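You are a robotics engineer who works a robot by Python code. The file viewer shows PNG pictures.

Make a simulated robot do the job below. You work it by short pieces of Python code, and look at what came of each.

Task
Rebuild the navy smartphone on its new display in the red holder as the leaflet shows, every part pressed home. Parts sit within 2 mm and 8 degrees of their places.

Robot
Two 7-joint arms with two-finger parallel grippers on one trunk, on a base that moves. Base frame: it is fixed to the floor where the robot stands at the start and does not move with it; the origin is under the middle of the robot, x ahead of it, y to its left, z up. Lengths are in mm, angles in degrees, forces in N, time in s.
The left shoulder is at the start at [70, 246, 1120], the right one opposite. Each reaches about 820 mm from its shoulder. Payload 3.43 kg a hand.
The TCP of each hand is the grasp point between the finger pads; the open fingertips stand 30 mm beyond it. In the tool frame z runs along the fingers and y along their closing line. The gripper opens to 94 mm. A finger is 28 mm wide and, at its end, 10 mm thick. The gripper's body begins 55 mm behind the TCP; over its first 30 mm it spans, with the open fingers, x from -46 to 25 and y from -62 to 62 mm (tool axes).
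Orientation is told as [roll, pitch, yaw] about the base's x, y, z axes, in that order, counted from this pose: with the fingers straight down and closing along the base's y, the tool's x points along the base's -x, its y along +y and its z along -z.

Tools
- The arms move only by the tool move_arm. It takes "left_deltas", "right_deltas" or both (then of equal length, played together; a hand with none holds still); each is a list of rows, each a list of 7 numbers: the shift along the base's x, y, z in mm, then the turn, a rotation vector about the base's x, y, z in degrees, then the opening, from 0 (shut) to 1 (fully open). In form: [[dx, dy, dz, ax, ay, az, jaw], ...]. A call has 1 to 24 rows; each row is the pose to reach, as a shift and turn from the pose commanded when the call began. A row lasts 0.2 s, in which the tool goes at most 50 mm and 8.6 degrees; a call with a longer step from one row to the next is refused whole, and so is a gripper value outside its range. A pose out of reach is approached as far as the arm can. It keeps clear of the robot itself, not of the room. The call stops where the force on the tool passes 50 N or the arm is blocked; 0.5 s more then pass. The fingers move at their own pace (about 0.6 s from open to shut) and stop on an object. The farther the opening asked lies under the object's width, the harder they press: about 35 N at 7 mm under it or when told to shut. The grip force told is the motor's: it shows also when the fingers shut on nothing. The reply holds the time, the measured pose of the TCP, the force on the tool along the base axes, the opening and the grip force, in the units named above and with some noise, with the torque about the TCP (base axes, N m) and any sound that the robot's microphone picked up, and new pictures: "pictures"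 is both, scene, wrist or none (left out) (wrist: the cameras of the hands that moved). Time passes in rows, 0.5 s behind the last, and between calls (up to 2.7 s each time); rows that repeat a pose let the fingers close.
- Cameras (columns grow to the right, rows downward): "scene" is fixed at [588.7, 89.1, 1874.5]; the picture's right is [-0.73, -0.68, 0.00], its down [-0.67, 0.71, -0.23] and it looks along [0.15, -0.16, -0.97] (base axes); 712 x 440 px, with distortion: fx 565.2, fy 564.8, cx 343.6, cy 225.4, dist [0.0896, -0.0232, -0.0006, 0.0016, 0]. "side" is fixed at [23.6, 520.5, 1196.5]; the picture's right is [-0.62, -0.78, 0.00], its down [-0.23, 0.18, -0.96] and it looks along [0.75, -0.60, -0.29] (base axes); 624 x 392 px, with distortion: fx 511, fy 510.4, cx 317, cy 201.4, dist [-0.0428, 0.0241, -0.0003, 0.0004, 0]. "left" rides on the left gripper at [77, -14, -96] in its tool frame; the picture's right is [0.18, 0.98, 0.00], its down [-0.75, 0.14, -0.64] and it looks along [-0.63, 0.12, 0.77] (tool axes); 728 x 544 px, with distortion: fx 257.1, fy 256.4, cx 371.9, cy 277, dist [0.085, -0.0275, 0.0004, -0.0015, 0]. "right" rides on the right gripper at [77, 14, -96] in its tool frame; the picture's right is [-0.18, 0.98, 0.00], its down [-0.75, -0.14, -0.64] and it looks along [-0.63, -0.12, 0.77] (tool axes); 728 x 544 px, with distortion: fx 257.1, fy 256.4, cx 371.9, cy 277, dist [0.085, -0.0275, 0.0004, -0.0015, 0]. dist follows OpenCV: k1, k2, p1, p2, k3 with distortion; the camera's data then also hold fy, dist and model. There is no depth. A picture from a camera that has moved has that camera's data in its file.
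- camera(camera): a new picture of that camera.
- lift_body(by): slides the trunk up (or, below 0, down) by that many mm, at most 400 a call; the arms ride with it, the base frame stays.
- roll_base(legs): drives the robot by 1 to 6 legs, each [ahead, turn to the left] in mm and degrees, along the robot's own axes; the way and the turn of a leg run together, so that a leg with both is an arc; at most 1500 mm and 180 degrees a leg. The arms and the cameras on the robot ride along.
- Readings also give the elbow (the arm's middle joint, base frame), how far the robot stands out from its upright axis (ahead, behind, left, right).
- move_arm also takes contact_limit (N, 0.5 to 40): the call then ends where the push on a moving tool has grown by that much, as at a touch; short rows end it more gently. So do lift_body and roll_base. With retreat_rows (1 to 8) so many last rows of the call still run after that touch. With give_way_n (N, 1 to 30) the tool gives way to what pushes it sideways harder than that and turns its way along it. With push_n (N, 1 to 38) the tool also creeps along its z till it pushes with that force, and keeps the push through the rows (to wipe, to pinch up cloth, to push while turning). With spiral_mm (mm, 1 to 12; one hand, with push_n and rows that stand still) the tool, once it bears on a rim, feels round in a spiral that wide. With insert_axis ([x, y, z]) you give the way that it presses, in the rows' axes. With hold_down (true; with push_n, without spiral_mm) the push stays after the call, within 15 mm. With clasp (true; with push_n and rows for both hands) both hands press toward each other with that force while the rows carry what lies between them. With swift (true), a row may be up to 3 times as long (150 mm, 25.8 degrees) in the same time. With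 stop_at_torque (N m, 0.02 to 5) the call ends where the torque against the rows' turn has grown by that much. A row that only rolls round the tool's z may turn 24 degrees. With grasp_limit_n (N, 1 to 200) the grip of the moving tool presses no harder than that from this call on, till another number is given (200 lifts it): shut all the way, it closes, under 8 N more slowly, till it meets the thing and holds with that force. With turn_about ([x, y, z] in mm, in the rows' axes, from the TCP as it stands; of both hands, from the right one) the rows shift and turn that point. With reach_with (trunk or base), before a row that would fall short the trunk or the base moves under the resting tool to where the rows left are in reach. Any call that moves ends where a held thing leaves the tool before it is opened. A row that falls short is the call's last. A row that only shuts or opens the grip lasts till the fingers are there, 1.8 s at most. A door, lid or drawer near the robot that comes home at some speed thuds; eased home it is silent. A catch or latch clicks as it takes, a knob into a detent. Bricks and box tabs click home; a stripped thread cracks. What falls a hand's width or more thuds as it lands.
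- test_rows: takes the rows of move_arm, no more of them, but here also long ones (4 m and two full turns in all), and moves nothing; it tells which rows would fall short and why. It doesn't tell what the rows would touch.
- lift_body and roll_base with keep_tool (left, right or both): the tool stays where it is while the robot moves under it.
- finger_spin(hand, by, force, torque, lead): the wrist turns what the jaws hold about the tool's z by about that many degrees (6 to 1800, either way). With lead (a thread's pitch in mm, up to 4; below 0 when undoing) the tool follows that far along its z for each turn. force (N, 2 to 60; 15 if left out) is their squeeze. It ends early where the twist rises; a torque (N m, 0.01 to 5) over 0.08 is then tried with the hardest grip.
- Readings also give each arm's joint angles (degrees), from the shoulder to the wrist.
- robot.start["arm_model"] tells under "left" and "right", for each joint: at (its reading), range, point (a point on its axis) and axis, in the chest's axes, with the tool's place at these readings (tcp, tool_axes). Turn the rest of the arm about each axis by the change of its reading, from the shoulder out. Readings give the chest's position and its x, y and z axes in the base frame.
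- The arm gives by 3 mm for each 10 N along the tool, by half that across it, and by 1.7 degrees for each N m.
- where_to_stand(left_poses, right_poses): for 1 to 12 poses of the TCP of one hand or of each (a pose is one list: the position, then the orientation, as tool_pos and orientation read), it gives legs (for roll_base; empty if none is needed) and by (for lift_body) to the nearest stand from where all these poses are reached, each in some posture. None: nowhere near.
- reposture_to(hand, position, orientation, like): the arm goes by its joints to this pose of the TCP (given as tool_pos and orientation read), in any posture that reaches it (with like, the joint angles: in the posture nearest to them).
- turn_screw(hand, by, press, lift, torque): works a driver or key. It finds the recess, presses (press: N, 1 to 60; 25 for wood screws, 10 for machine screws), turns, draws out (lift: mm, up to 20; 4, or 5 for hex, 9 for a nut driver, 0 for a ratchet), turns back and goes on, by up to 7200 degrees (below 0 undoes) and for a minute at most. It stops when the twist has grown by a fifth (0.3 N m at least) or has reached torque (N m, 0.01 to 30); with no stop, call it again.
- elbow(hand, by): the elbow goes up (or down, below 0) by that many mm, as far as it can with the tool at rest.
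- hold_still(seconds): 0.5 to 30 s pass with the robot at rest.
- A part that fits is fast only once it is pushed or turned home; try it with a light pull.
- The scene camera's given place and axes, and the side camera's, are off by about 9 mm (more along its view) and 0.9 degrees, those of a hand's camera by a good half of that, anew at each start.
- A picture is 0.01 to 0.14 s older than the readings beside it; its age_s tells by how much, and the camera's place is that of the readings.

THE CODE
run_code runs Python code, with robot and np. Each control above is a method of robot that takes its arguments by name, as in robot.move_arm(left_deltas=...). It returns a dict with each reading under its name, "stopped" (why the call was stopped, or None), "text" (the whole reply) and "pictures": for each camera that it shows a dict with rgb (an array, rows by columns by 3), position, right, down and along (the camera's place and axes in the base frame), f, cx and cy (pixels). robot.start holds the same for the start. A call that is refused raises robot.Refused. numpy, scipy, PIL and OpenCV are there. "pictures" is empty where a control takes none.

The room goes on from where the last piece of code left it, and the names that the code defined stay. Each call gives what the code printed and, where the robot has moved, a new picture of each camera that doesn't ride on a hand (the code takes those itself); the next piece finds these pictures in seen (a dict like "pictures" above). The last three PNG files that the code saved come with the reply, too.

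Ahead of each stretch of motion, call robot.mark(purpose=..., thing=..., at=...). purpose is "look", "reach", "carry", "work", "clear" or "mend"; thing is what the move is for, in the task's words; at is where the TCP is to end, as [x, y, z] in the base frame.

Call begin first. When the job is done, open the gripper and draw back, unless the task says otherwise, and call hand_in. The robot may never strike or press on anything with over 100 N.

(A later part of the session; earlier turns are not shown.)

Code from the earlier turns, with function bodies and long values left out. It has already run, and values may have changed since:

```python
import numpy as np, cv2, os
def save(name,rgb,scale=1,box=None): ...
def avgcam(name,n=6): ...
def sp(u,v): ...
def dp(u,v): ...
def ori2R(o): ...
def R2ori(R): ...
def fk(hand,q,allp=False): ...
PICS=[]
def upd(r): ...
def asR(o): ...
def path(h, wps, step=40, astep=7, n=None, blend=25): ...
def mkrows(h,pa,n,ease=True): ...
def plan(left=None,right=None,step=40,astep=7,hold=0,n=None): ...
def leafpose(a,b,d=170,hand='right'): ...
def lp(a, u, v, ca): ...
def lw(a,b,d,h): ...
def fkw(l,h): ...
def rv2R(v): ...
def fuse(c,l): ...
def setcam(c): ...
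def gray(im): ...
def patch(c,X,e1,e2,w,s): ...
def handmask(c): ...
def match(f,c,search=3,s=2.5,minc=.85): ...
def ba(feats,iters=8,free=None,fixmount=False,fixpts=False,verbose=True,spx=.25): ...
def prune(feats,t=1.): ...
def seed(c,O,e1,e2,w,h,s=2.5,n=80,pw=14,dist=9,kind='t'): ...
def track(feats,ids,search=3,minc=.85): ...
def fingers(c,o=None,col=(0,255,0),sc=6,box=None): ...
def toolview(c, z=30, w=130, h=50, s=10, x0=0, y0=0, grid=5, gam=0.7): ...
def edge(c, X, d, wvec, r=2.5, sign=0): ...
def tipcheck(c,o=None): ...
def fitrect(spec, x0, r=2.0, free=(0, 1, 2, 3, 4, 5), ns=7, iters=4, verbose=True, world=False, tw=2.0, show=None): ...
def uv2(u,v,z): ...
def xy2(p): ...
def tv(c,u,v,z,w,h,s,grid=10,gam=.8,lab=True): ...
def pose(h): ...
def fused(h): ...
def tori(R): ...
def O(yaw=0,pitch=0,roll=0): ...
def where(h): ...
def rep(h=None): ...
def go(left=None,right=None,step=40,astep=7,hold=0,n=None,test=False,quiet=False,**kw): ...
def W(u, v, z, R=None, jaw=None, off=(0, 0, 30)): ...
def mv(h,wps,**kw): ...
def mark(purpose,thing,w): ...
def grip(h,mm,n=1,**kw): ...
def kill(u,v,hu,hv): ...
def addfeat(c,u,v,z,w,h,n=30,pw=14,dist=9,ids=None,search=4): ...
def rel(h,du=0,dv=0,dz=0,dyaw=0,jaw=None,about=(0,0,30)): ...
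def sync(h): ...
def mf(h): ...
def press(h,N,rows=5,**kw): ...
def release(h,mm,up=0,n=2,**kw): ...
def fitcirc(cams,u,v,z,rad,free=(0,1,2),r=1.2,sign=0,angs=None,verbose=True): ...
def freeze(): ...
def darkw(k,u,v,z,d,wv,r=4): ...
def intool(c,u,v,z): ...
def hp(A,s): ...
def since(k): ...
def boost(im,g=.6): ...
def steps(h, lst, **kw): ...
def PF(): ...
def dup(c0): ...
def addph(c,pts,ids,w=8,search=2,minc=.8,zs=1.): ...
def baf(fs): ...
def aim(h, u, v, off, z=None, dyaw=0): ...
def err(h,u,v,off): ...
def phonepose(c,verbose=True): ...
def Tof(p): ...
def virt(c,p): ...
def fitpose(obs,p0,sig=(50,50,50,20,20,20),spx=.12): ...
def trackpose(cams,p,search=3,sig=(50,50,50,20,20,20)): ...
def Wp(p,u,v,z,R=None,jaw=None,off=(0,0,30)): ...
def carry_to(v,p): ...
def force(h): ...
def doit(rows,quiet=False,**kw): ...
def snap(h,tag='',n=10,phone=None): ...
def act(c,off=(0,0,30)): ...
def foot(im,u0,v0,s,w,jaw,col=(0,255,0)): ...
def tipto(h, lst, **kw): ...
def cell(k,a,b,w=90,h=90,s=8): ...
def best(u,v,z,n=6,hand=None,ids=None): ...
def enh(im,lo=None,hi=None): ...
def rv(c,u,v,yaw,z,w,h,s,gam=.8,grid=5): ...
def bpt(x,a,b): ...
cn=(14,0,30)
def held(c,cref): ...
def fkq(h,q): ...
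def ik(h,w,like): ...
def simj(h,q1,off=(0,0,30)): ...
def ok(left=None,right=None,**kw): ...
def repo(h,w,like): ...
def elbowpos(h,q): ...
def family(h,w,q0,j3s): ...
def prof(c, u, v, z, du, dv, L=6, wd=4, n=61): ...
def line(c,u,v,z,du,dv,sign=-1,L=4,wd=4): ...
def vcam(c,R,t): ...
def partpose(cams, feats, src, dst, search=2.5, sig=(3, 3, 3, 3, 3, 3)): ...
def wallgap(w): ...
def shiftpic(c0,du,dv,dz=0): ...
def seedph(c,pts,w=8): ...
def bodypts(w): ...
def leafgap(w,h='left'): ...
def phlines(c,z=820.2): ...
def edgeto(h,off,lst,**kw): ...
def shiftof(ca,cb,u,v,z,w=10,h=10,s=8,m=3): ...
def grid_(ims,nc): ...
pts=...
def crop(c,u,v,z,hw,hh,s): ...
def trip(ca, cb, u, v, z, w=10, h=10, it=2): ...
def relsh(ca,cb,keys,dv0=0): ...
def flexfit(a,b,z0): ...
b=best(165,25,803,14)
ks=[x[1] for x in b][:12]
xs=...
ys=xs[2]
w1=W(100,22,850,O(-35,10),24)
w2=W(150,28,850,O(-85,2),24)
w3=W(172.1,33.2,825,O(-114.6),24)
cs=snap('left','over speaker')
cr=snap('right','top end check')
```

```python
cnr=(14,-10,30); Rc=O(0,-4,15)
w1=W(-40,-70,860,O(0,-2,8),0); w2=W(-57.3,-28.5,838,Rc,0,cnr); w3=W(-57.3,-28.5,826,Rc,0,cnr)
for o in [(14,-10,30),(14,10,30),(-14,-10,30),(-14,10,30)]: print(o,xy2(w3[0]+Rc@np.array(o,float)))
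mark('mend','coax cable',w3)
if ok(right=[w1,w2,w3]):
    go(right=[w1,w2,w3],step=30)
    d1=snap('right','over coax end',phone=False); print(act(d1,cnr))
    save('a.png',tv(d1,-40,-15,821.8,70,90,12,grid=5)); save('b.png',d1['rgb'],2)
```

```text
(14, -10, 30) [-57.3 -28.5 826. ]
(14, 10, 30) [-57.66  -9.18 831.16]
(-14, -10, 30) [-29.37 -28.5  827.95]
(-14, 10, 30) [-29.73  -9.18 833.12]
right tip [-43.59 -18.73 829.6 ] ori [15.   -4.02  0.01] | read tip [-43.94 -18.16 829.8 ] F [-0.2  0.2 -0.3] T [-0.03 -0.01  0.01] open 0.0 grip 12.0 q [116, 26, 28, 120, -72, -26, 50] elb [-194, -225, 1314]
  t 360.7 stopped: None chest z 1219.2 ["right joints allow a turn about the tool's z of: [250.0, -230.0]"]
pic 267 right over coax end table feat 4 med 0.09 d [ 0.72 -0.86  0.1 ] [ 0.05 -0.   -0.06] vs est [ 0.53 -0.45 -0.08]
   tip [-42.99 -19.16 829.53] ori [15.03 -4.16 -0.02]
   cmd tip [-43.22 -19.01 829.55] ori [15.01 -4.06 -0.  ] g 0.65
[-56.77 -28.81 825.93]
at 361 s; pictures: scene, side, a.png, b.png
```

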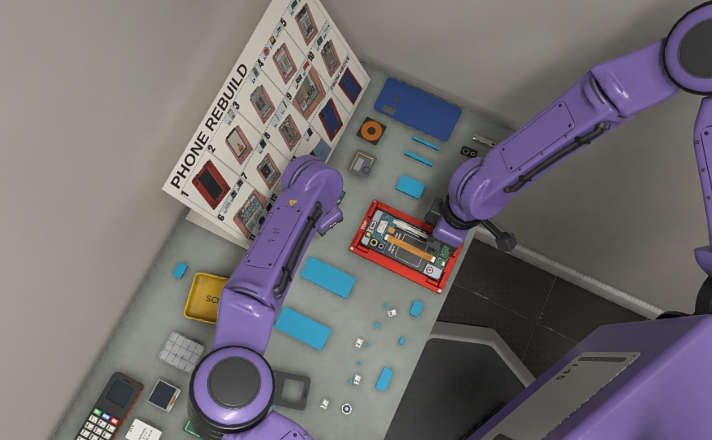

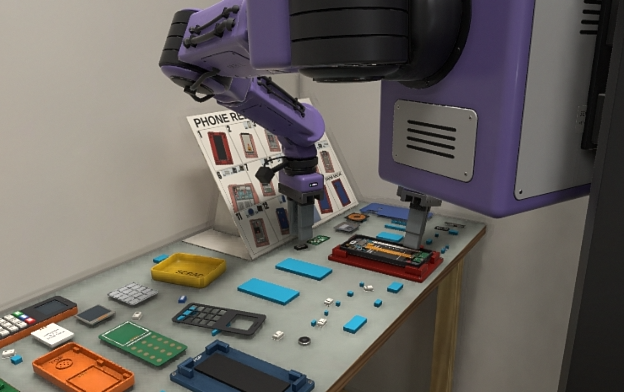

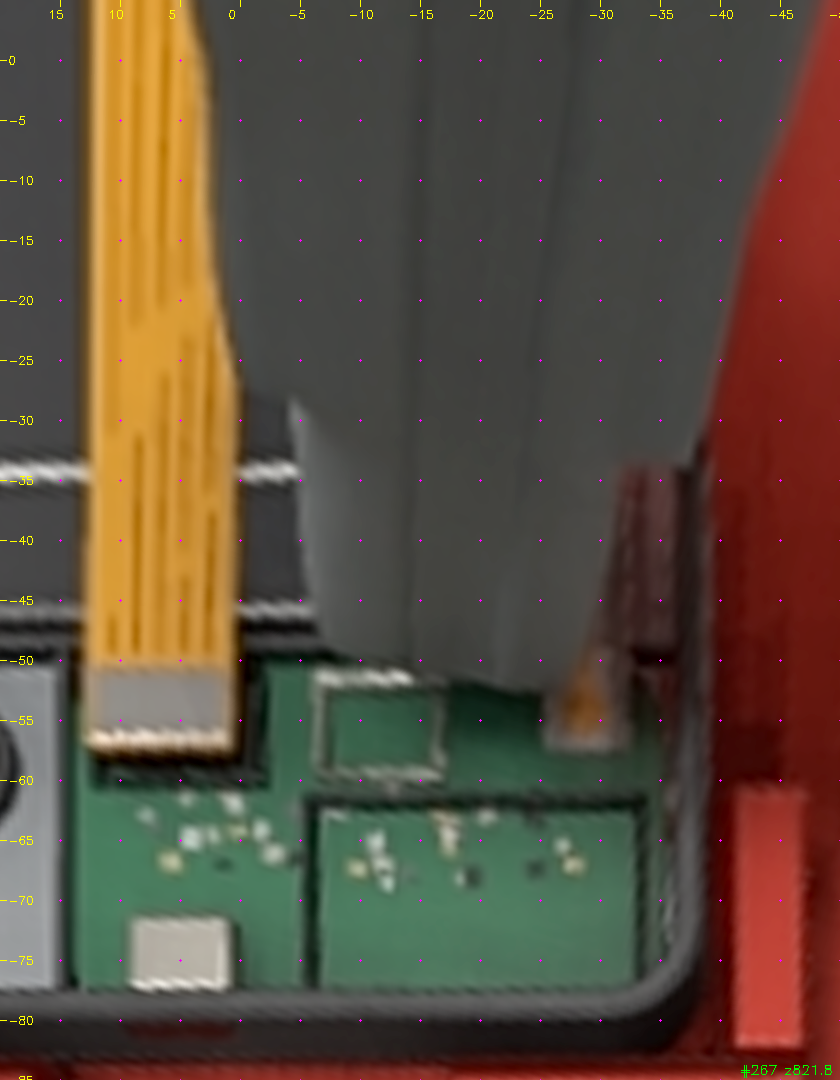

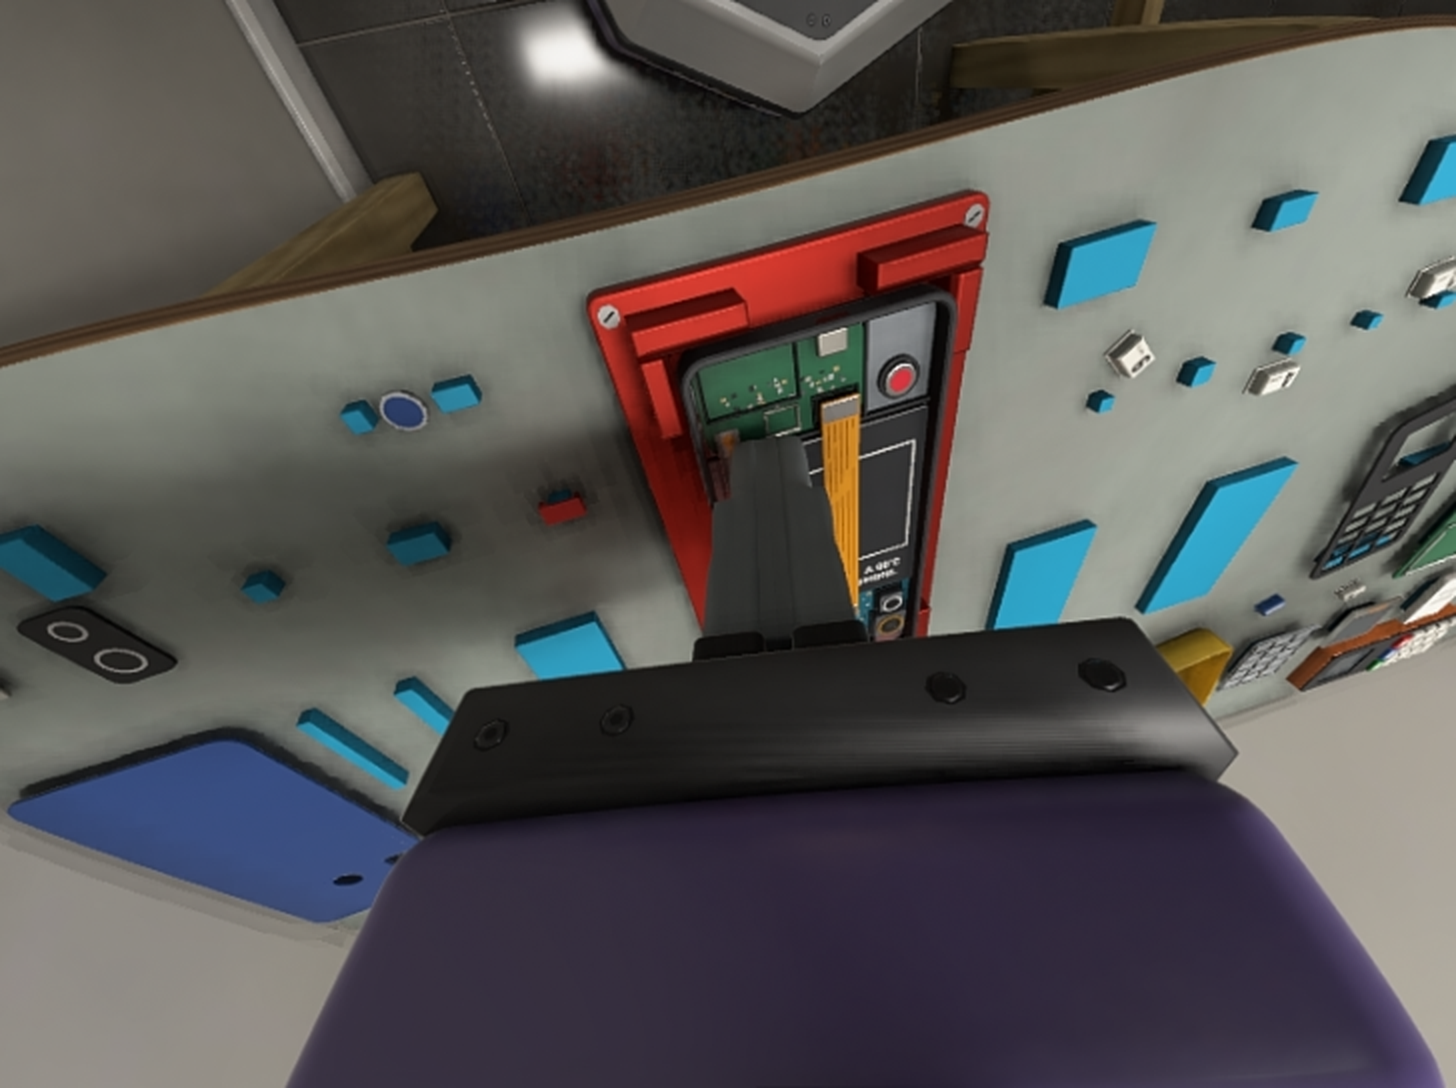

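```python
mark('mend','coax cable',W(-57.6,-28.7,820.1,Rc,0,cnr))
r=edgeto('right',cnr,[(-57.6,-28.7,823.5,0),(-57.6,-28.7,821.6,0),(-57.6,-28.7,821.0,0),(-57.6,-28.7,820.5,0),(-57.6,-28.7,820.1,0),(-57.6,-28.7,820.1,0),(-57.6,-28.7,820.1,0)]); print(mf('right'))
d2=snap('right','coax end touched',phone=False); print(act(d2,cnr)); d2l=snap('left','watch coax')
save('a.png',grid_([crop(cs,-10,-20,822,110,55,7),crop(d2l,-10,-20,822,110,55,7)],1)); save('b.png',grid_([tv(d1,-50,-22,821.8,40,40,18,grid=5),tv(d2,-50,-22,821.8,40,40,18,grid=5)],2))
```

```text
right tip [-43.87 -18.96 823.76] ori [15.01 -4.08 -0.  ] | read tip [-44.59 -17.92 824.87] F [0.2 0.7 1.2] T [0.   0.   0.01] open 0.0 grip 12.0 q [115, 26, 28, 120, -73, -25, 50] elb [-192, -223, 1308]
  t 362.2 stopped: None chest z 1219.2 ["right joints allow a turn about the tool's z of: [250.0, -230.0]"]
[-0.2  -0.05 -0.17]
pic 268 right coax end touched table feat 3 med 0.06 d [ 0.61 -0.72 -0.57] [ 0.01 -0.   -0.05] vs est [-0.07  0.03  0.31]
   tip [-43.86 -18.92 824.08] ori [15.05 -4.22 -0.07]
   cmd tip [-43.87 -18.95 823.89] ori [15.02 -4.12 -0.02] g 0.40
[-57.64 -28.56 820.46]
pic 269 left watch coax table feat 19 med 0.18 d [ 0.25 -0.95 -0.73] [ 0.02 -0.   -0.01] vs est [-0.12 -0.29 -0.15]
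   tip [171.91  32.69 824.85] ori [   0.06    0.16 -114.56]
   cmd tip [171.95  32.8  824.93] ori [   0.04    0.09 -114.56] g 0.49
at 362 s; pictures: scene, side, a.png, b.png
```

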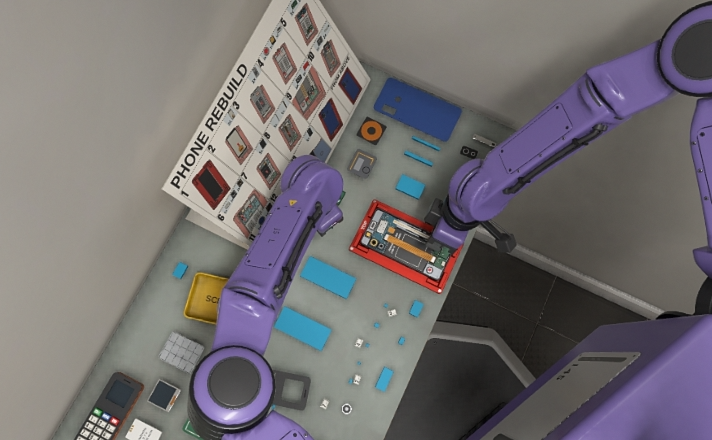

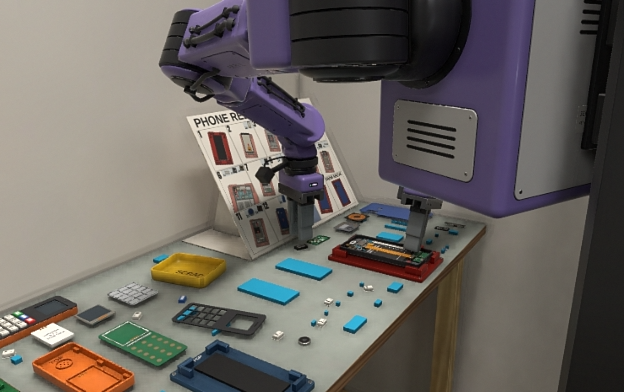

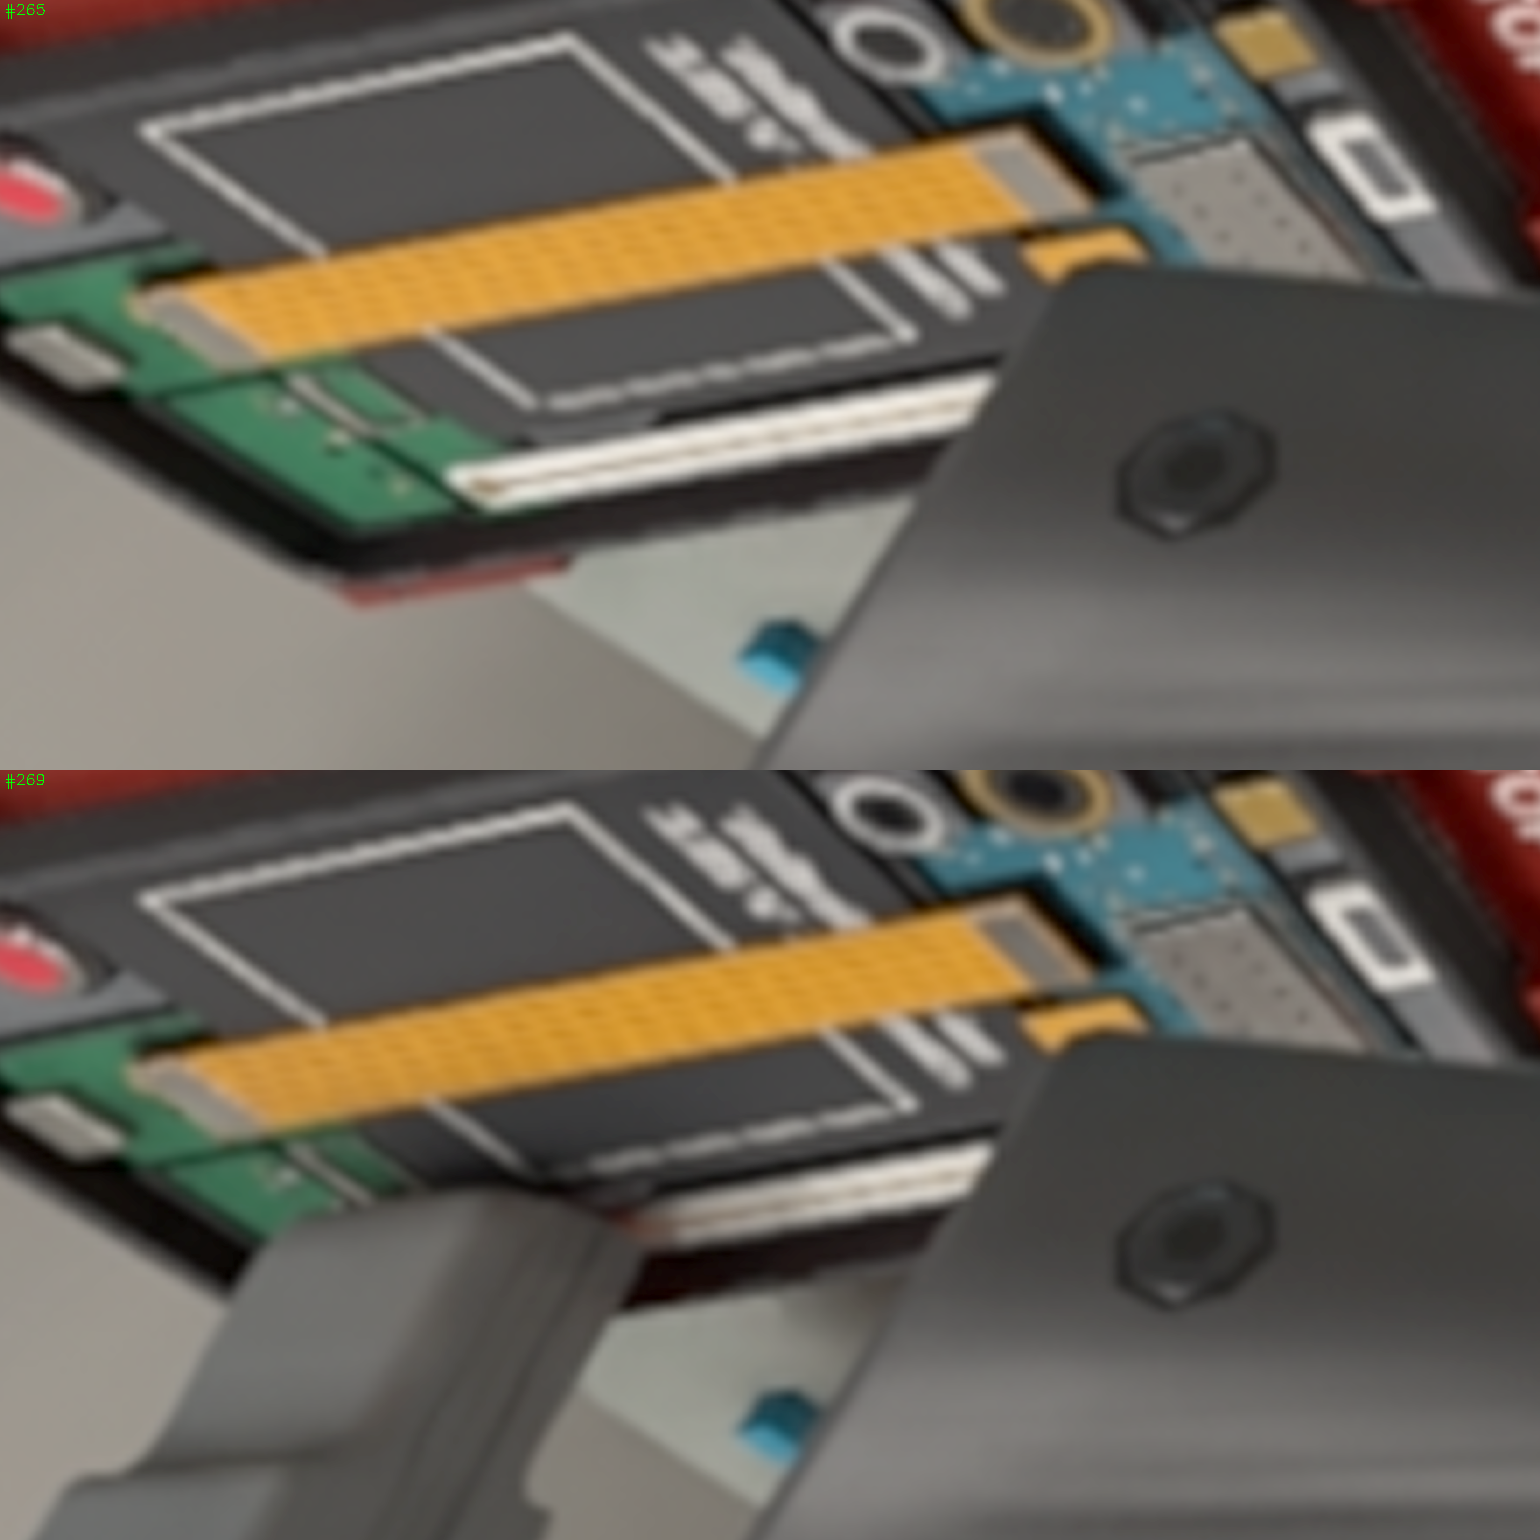

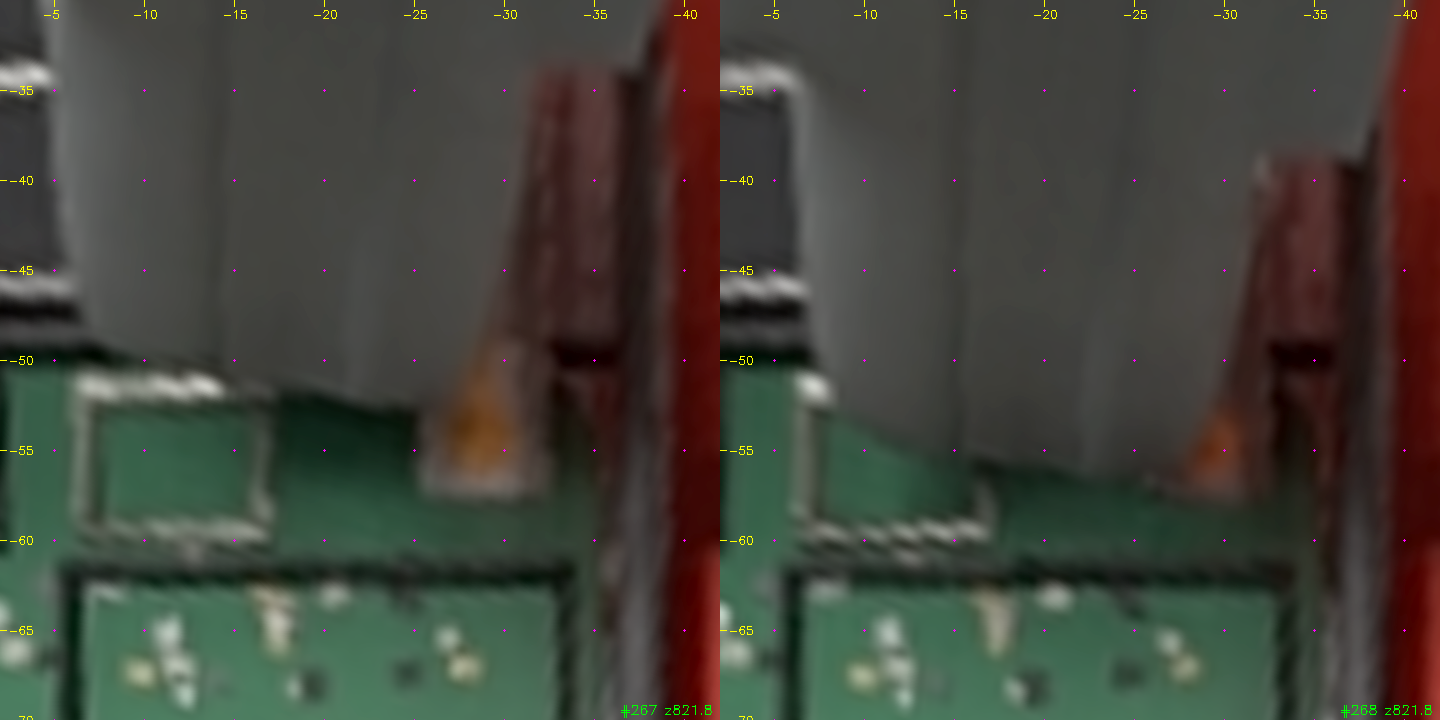

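```python
r=edgeto('right',cnr,[(-58.2,-28.9,820.1,0),(-58.2,-28.9,819.6,0),(-58.2,-28.9,819.0,0),(-58.2,-28.9,819.0,0),(-58.2,-28.9,819.0,0),(-58.2,-28.9,819.0,0)]); print(mf('right'))
d3=snap('right','coax end touched',phone=False); print(act(d3,cnr)); d3l=snap('left','watch coax')
save('a.png',grid_([crop(d2l,-10,-20,822,110,45,7),crop(d3l,-10,-20,822,110,45,7)],1)); save('b.png',grid_([tv(d2,-50,-22,821.8,40,40,18,grid=5),tv(d3,-50,-22,821.8,40,40,18,grid=5)],2))
print([line(c,5,-28.5,821.8,0,1,sign=1,L=9) for c in (cs,d2l,d3l)])
```

```text
right tip [-44.43 -19.26 822.59] ori [15.02 -4.12 -0.02] | read tip [-44.59 -19.59 823.51] F [0.9 1.  3. ] T [ 0.    0.01 -0.01] open 0.0 grip 12.3 q [115, 26, 28, 120, -73, -25, 50] elb [-192, -223, 1308]
  t 363.5 stopped: None chest z 1218.5 ["right joints allow a turn about the tool's z of: [250.0, -230.0]", 'heard: snap']
[0.88 0.97 2.69]
pic 270 right coax end touched table feat 3 med 0.05 d [ 0.17  0.38 -0.09] [ 0.03  0.01 -0.02] vs est [0.33 0.16 0.82]
   tip [-44.06 -19.05 823.43] ori [15.13 -4.21 -0.06]
   cmd tip [-44.42 -19.25 822.57] ori [15.02 -4.12 -0.02] g 0.07
[-57.84 -28.69 819.8 ]
pic 271 left watch coax table feat 19 med 0.18 d [-0.27  0.24 -0.34] [ 0.03 -0.01  0.01] vs est [ 0.03  0.16 -0.1 ]
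   tip [172.01  33.   824.83] ori [   0.07    0.16 -114.54]
   cmd tip [171.97  32.87 824.9 ] ori [   0.05    0.11 -114.56] g 0.33
[(5.0, -28.14), (5.0, -28.15), (5.0, -28.28)]
at 364 s; pictures: scene, side, a.png, b.png
```

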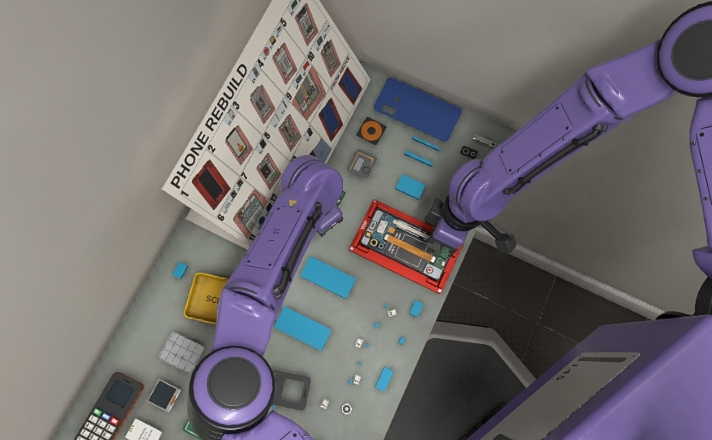

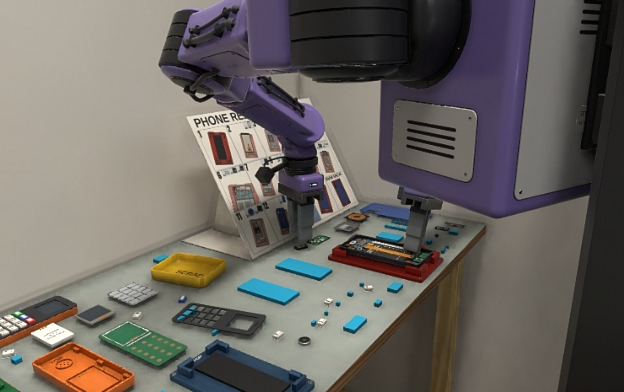

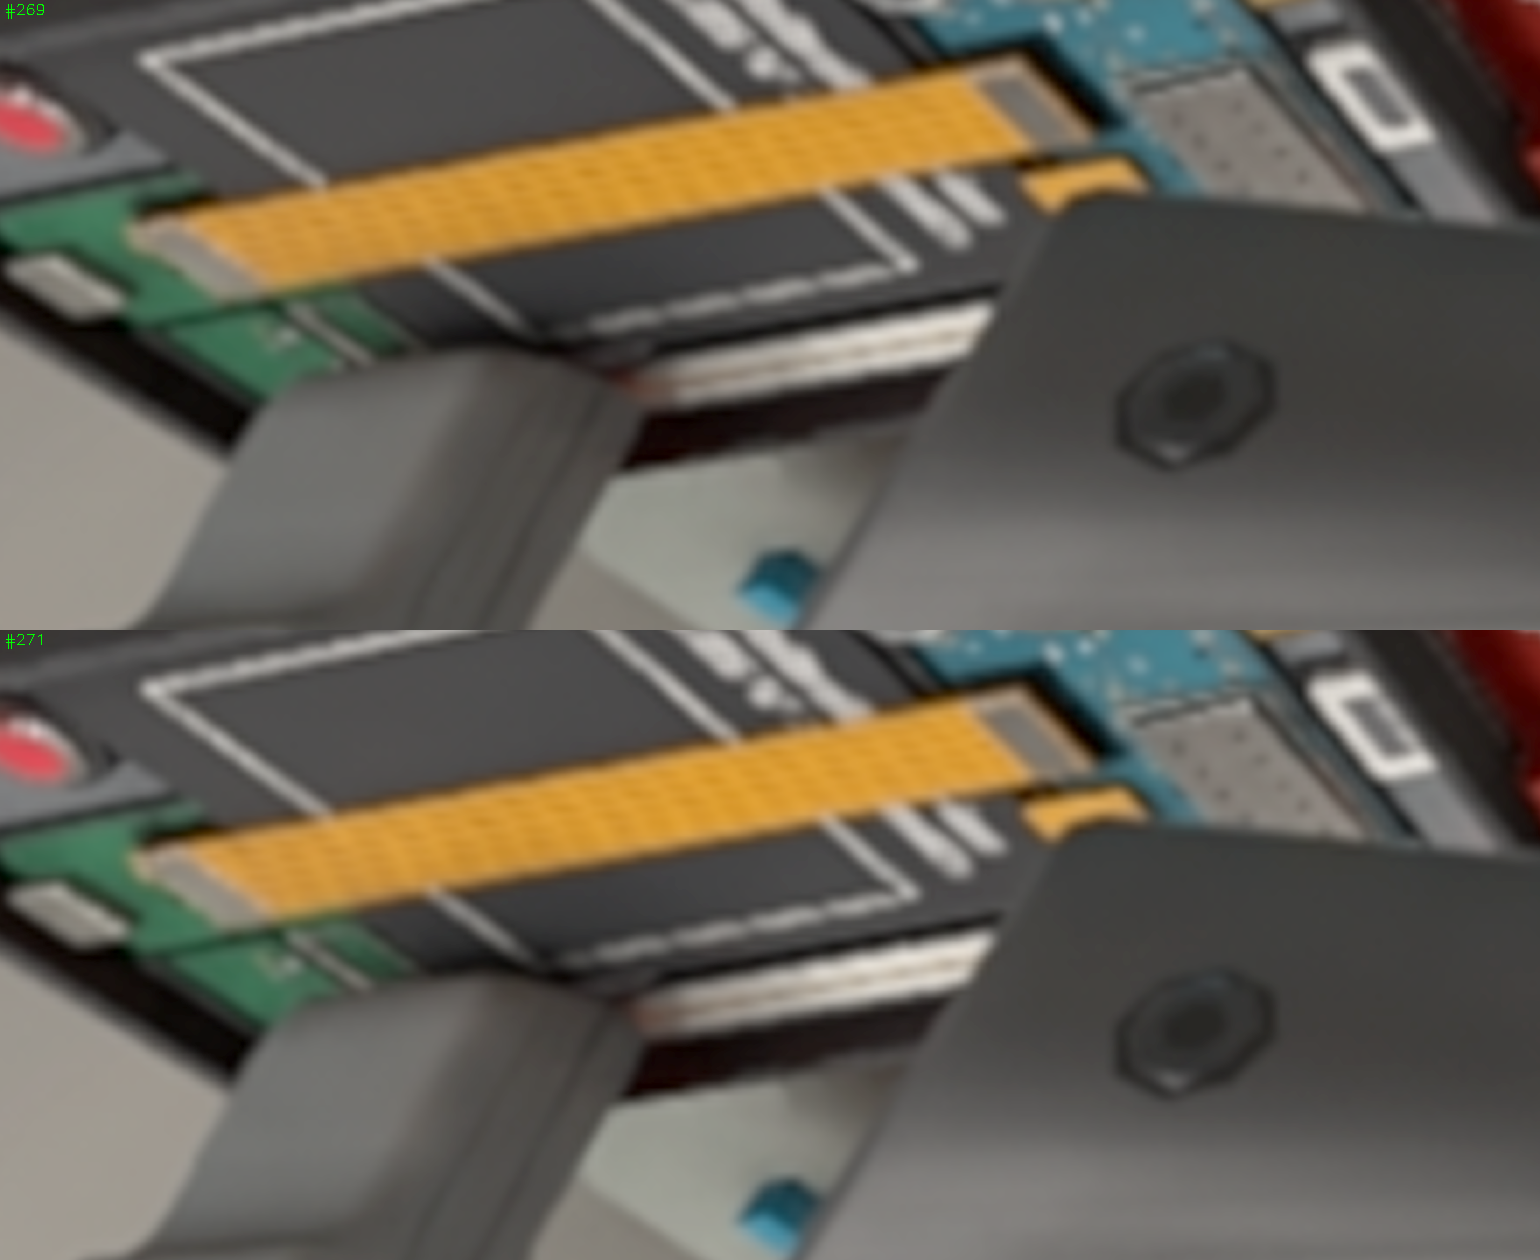

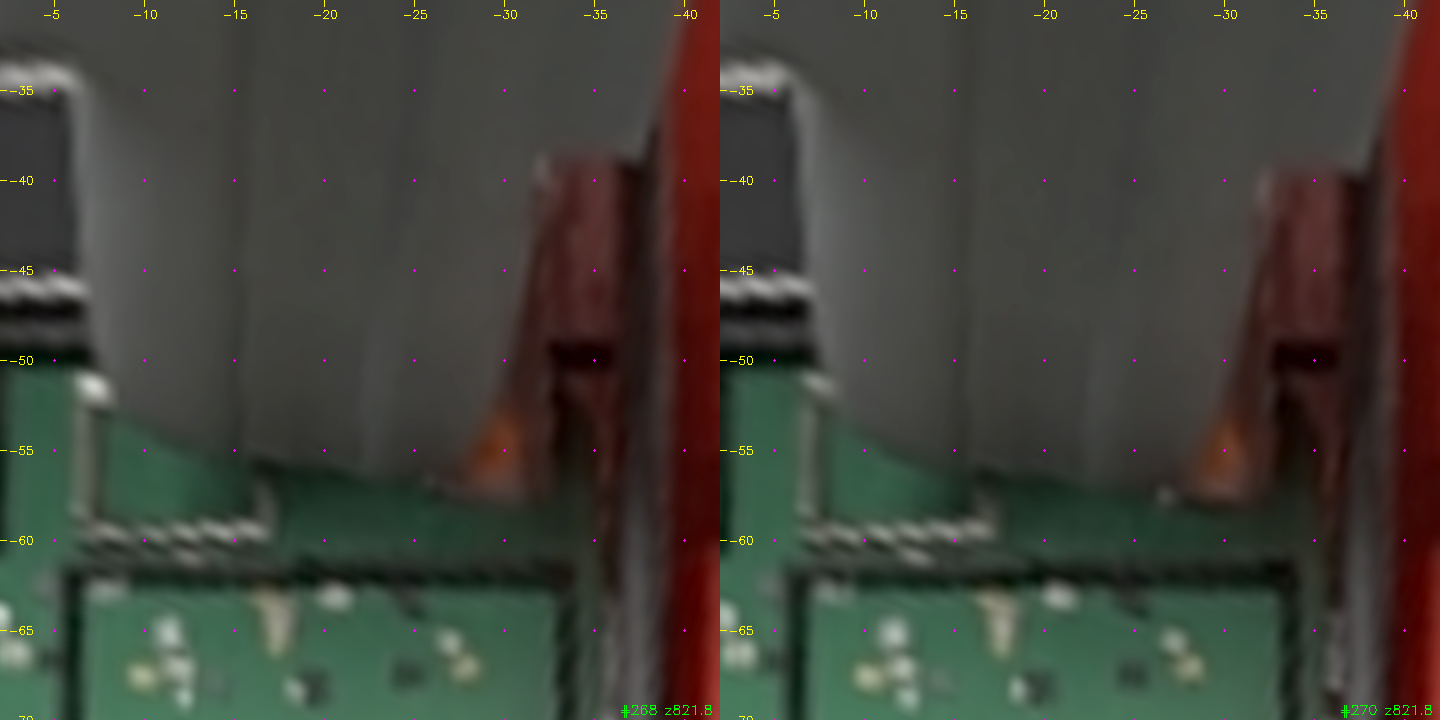

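```python
b=best(-38,-86,808,30); print([(x[0],x[1],x[2][0]) for x in b])
ks=[270,267,266,219,241,184,190,175]
save('a.png',grid_([tv(k,-38,-86,808,28,24,14,grid=5) for k in ks],4))
print(trip(PICS[241],PICS[250],-38,-86,808,16,12))
save('b.png',grid_([cell(9,75,12,44,44,18),cell(9,100,48,30,24,26)],2))
```

```text
[(137, 173, 'r'), (137, 174, 'r'), (154, 171, 'r'), (156, 20, 'l'), (156, 21, 'l'), (157, 22, 'l'), (159, 68, 'l'), (162, 29, 'l'), (163, 28, 'l'), (163, 71, 'l'), (163, 193, 'r'), (164, 241, 'l'), (164, 242, 'l'), (167, 219, 'l'), (168, 18, 'l'), (168, 223, 'l'), (169, 221, 'l'), (169, 233, 'l'), (169, 235, 'l'), (170, 231, 'l'), (171, 218, 'l'), (171, 229, 'l'), (171, 237, 'l'), (172, 66, 'l'), (172, 69, 'l'), (172, 207, 'l'), (172, 212, 'l'), (172, 214, 'l'), (172, 239, 'l'), (172, 245, 'l')]
([-37.4, -86.64, 806.43], 0.8, 0.1)
at 364 s; pictures: a.png, b.png
```

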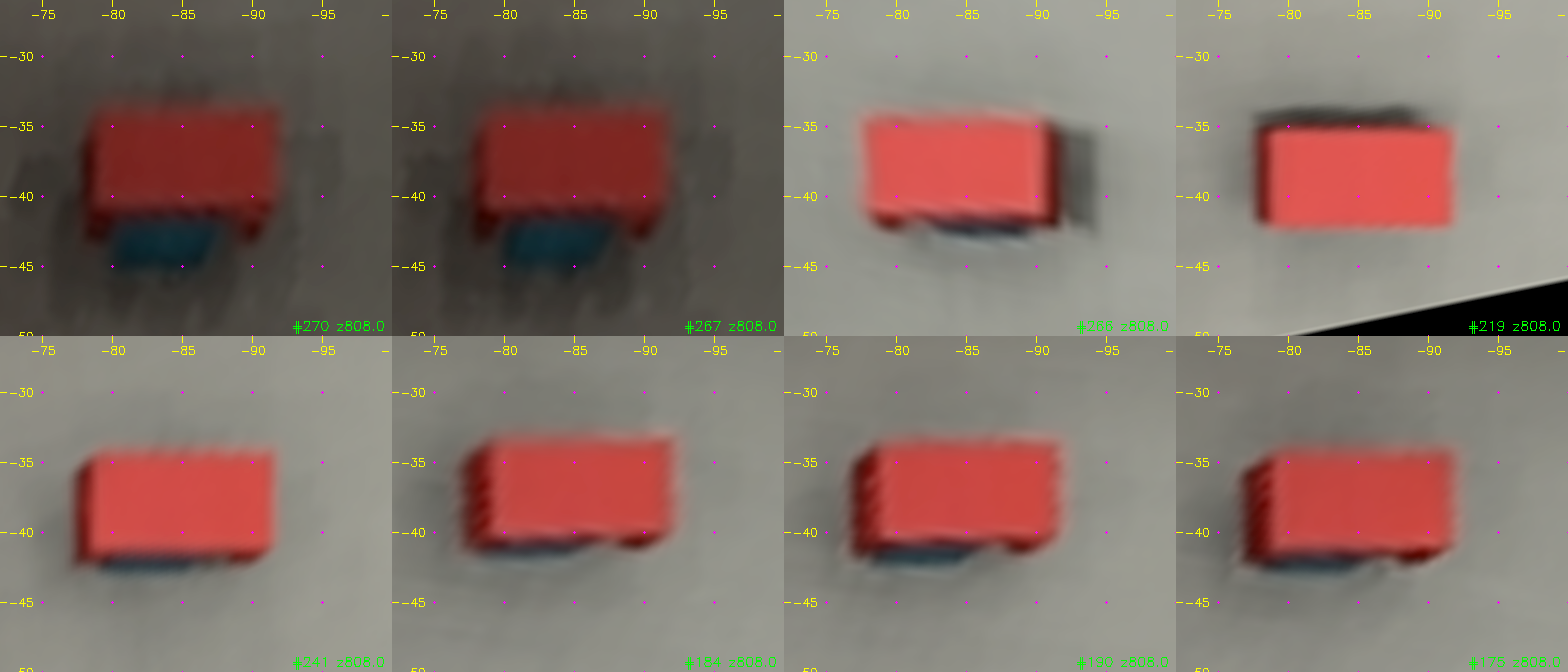

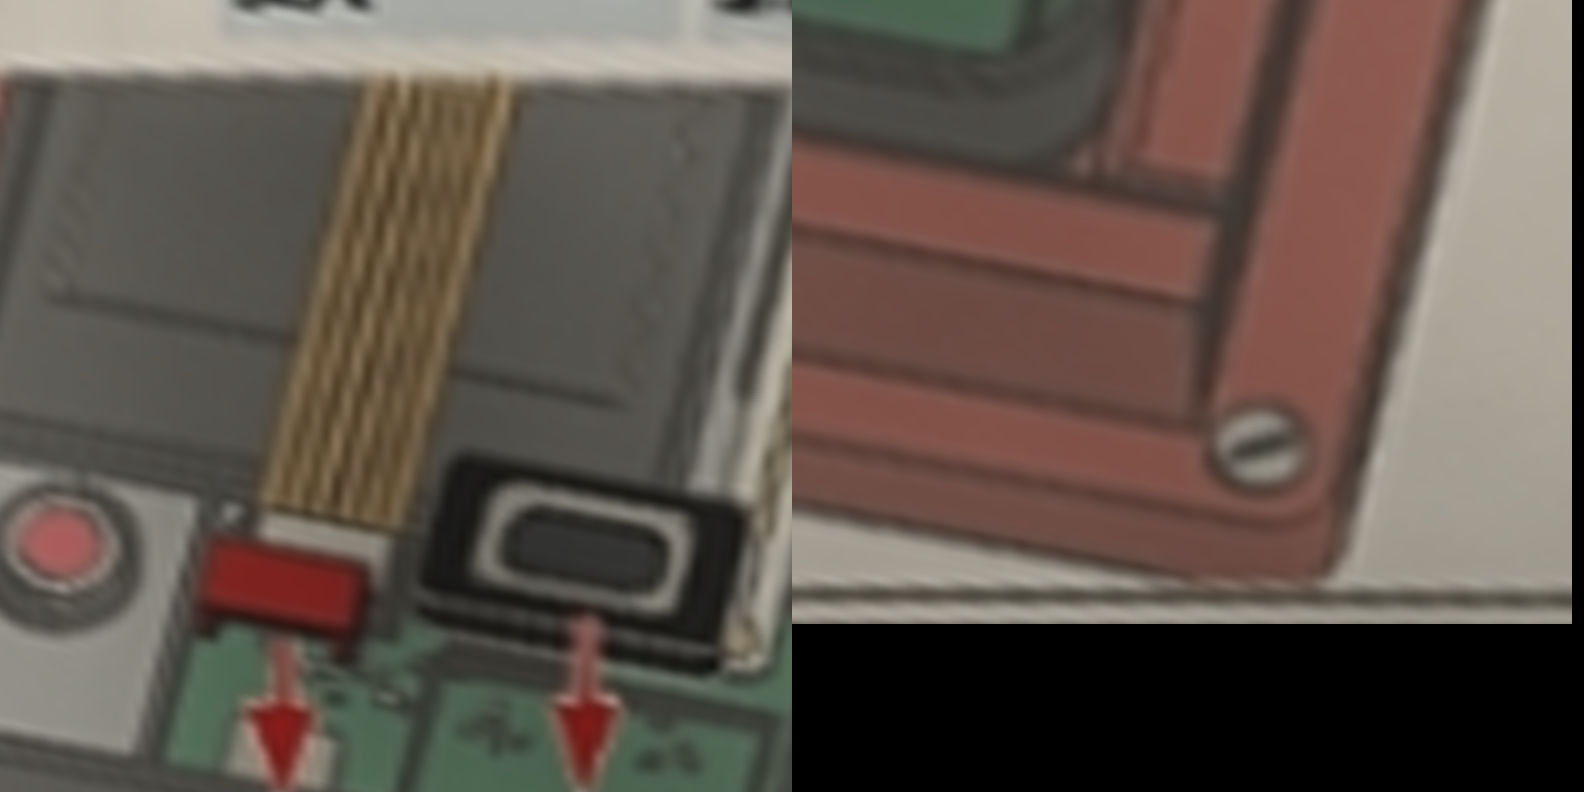

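```python
sp=[(270,'T',-4,4,0),(270,'R',-2,2,0),(266,'T',-4,4,0),(266,'L',-2,2,0),(219,'B',-4,4,0),(219,'R',-2,2,0),(241,'T',-4,4,0),(241,'R',-2,2,0),(270,'B',-3,3,0),(266,'B',-3,3,0),(241,'L',-2,2,0),(266,'R',-2,2,0)]
xz=fitrect(sp,[-38,-84.8,0,3.6,6.5,808.8],r=.9,free=(0,1,2,3,4,5),tw=1)
sp=[(k,s,-2,2,0) for k in (249,247,250,270,267) for s in 'TLR']+[(k,'B',-2,2,0) for k in (249,247)]
xu=fitrect(sp,[-75.3,5.2,0,3.2,4.3,822.7],r=.9,free=(0,1,2,3,4,5),tw=1)
save('a.png',grid_([tv(k,-73,5,xu[5],28,24,14,grid=5) for k in (249,250,270,265)],4))
```

```text
u -38.38 v -84.61 yaw -0.11 L 7.01 W 12.91 z 809.52 | 270T -0.01~0.03 270R 0.17~0.03 266T -0.02~0.04 266L -0.14~0.05 219B 0.19~0.03 219R 0.05~0.03 241T 0.03~0.01 241R -0.20~0.01 270B -0.02~0.07 266B -0.10~0.11 241L 0.15~0.05 266R -0.04~0.02
u -75.68 v 4.64 yaw 1.00 L 5.85 W 7.88 z 822.77 | 249T -0.10~0.02 249L 0.11~0.02 249R -0.39~0.02 247T -0.12~0.02 247L 0.01~0.01 247R -0.29~0.02 250T -0.19~0.04 250L 0.08~0.06 250R 0.10~0.08 270T 0.54~0.01 270L -0.39~0.04 270R 0.45~0.04 267T 0.59~0.02 267L -0.02~0.08 267R 0.11~0.05 249B -0.00~0.02 247B -0.00~0.03
at 364 s; pictures: a.png
```

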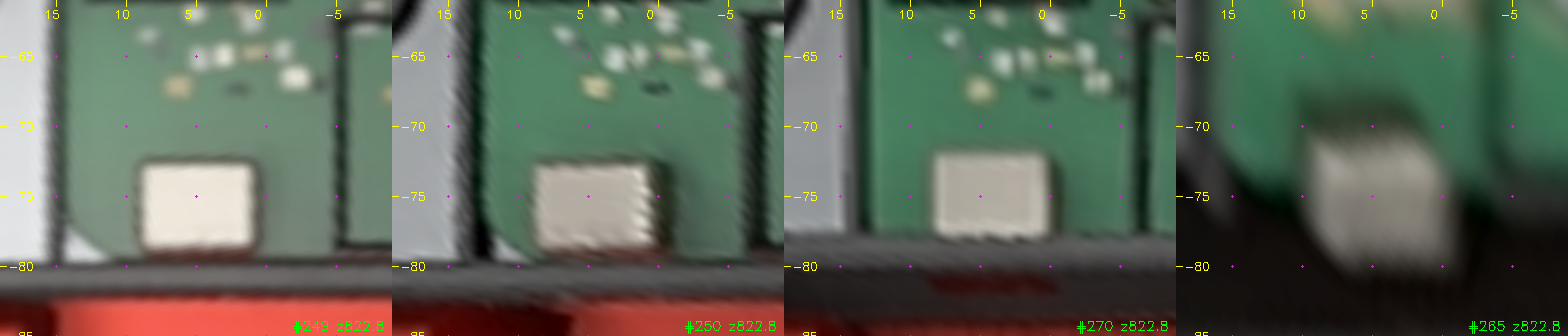

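```python
print(trip(PICS[271],PICS[138],172.1,33.2,805.6,20,15),trip(PICS[271],PICS[197],172.1,33.2,805.6,20,15),trip(PICS[271],PICS[148],172.1,33.2,805.6,20,15))
xs=fitrect([(271,'R',-5,5,0),(271,'B',-10,10,0),(271,'T',-10,10,0),(138,'T',-10,10,0),(148,'T',-10,10,0),(197,'R',-5,5,0),(197,'B',-10,10,0),(138,'L',-5,5,0),(148,'R',-5,5,0)],[172.1,33.2,-24.6,7.5,13,805.6],r=1.2,free=(0,1,2,3,4,5),tw=1)
save('a.png',grid_([rv(k,xs[0],xs[1],xs[2],xs[5],40,30,12) for k in (271,138,148,197)],2))
```

```text
([172.16, 33.5, 805.23], 0.68, 0.5) ([171.96, 32.65, 804.78], 0.66, 0.1) ([172.04, 33.44, 805.49], 0.87, 0.2)
u 172.70 v 33.53 yaw -24.48 L 12.41 W 26.27 z 805.20 | 271R -0.00~0.08 271B -0.00~0.32 271T 0.06~0.12 138T -0.02~0.09 148T 0.02~0.04 197R 0.12~0.07 197B 0.03~0.44 138L 0.02~0.18 148R -0.15~0.11
at 364 s; pictures: a.png
```

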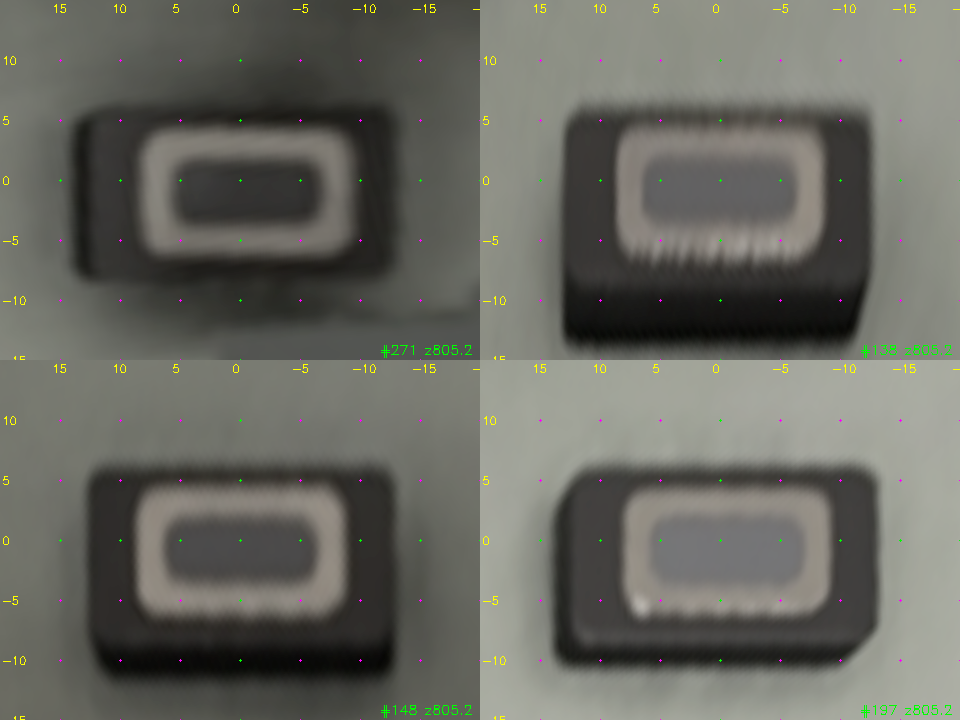

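```python
Rs=O(0,-8); su,sv=-38.4,-84.6
r0=rel('right',0,0,9,jaw=0); r1=W(-45,-60,838,O(0,-7,6),10,cn); r2=W(su-2.5,sv,818,Rs,18,cn)
pk=bpt(xs,-1.0,-.3); print(pk)
l0=rel('left',0,0,-3); l1=W(pk[0],pk[1],812,O(-114.5),20); l2=W(pk[0],pk[1],803.0,O(-114.5),19)
robot.mark(purpose='reach',thing='red seal and speaker',at=np.round(r2[0],1).tolist())
if ok(left=[l0,l1,l2],right=[r0,r1,r2],step=20):
    go(left=[l0,l1,l2],right=[r0,r1,r2],step=20)
    e1=snap('right','over seal',phone=False); print(act(e1,cn)); s1=snap('left','around speaker'); print(act(s1))
    save('a.png',grid_([tv(e1,su,sv,809.5,36,28,16,grid=5),rv(s1,pk[0],pk[1],-24.5,805.2,36,28,16)],2))
```

```text
(np.float64(171.66745875024256), np.float64(33.66942325145333))
left tip [171.71  33.72 803.02] ori [   0.02    0.01 -114.5 ] | read tip [172.4   35.04 803.51] F [ 1.  -0.3 -0.2] T [-0.02  0.03  0.01] open 18.5 grip 0.1 q [83, 10, 65, 67, -66, -75, -10] elb [112, 328, 1169]
  t 366.3 stopped: None chest z 1220.1 ["left joints allow a turn about the tool's z of: [160.0, -220.0]", "right joints allow a turn about the tool's z of: [100.0, -320.0]", 'heard: pop']
right tip [-26.99 -84.58 819.83] ori [-0. -8.  0.] | read tip [-27.03 -84.75 824.21] F [-0.2 -2.3 14.1] T [0.19 0.12 0.07] open 16.9 grip 0.1 q [121, 16, 20, 119, -93, -25, 74] elb [-172, -185, 1342]
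  t 366.3 stopped: None chest z 1220.1 ["left joints allow a turn about the tool's z of: [160.0, -220.0]", "right joints allow a turn about the tool's z of: [100.0, -320.0]", 'heard: pop']
pic 272 right over seal table feat 3 med 0.05 d [-0.27 -0.27  0.05] [-0.01 -0.   -0.01] vs est [-0.29 -0.49  4.25]
   tip [-27.28 -85.08 824.08] ori [-0.03 -8.    0.01]
   cmd tip [-26.96 -84.59 819.64] ori [-0. -8.  0.] g 0.16
[-41.14 -85.08 822.13]
pic 273 left around speaker table feat 11 med 0.28 d [-0.04 -0.84 -0.51] [0.02 0.01 0.01] vs est [ 0.51  0.23 -0.31]
   tip [172.3   33.95 802.71] ori [   0.19    0.08 -114.52]
   cmd tip [171.87  33.79 802.93] ori [   0.07    0.03 -114.51] g 0.28
[172.3   33.95 802.71]
at 366 s; pictures: scene, side, a.png
```

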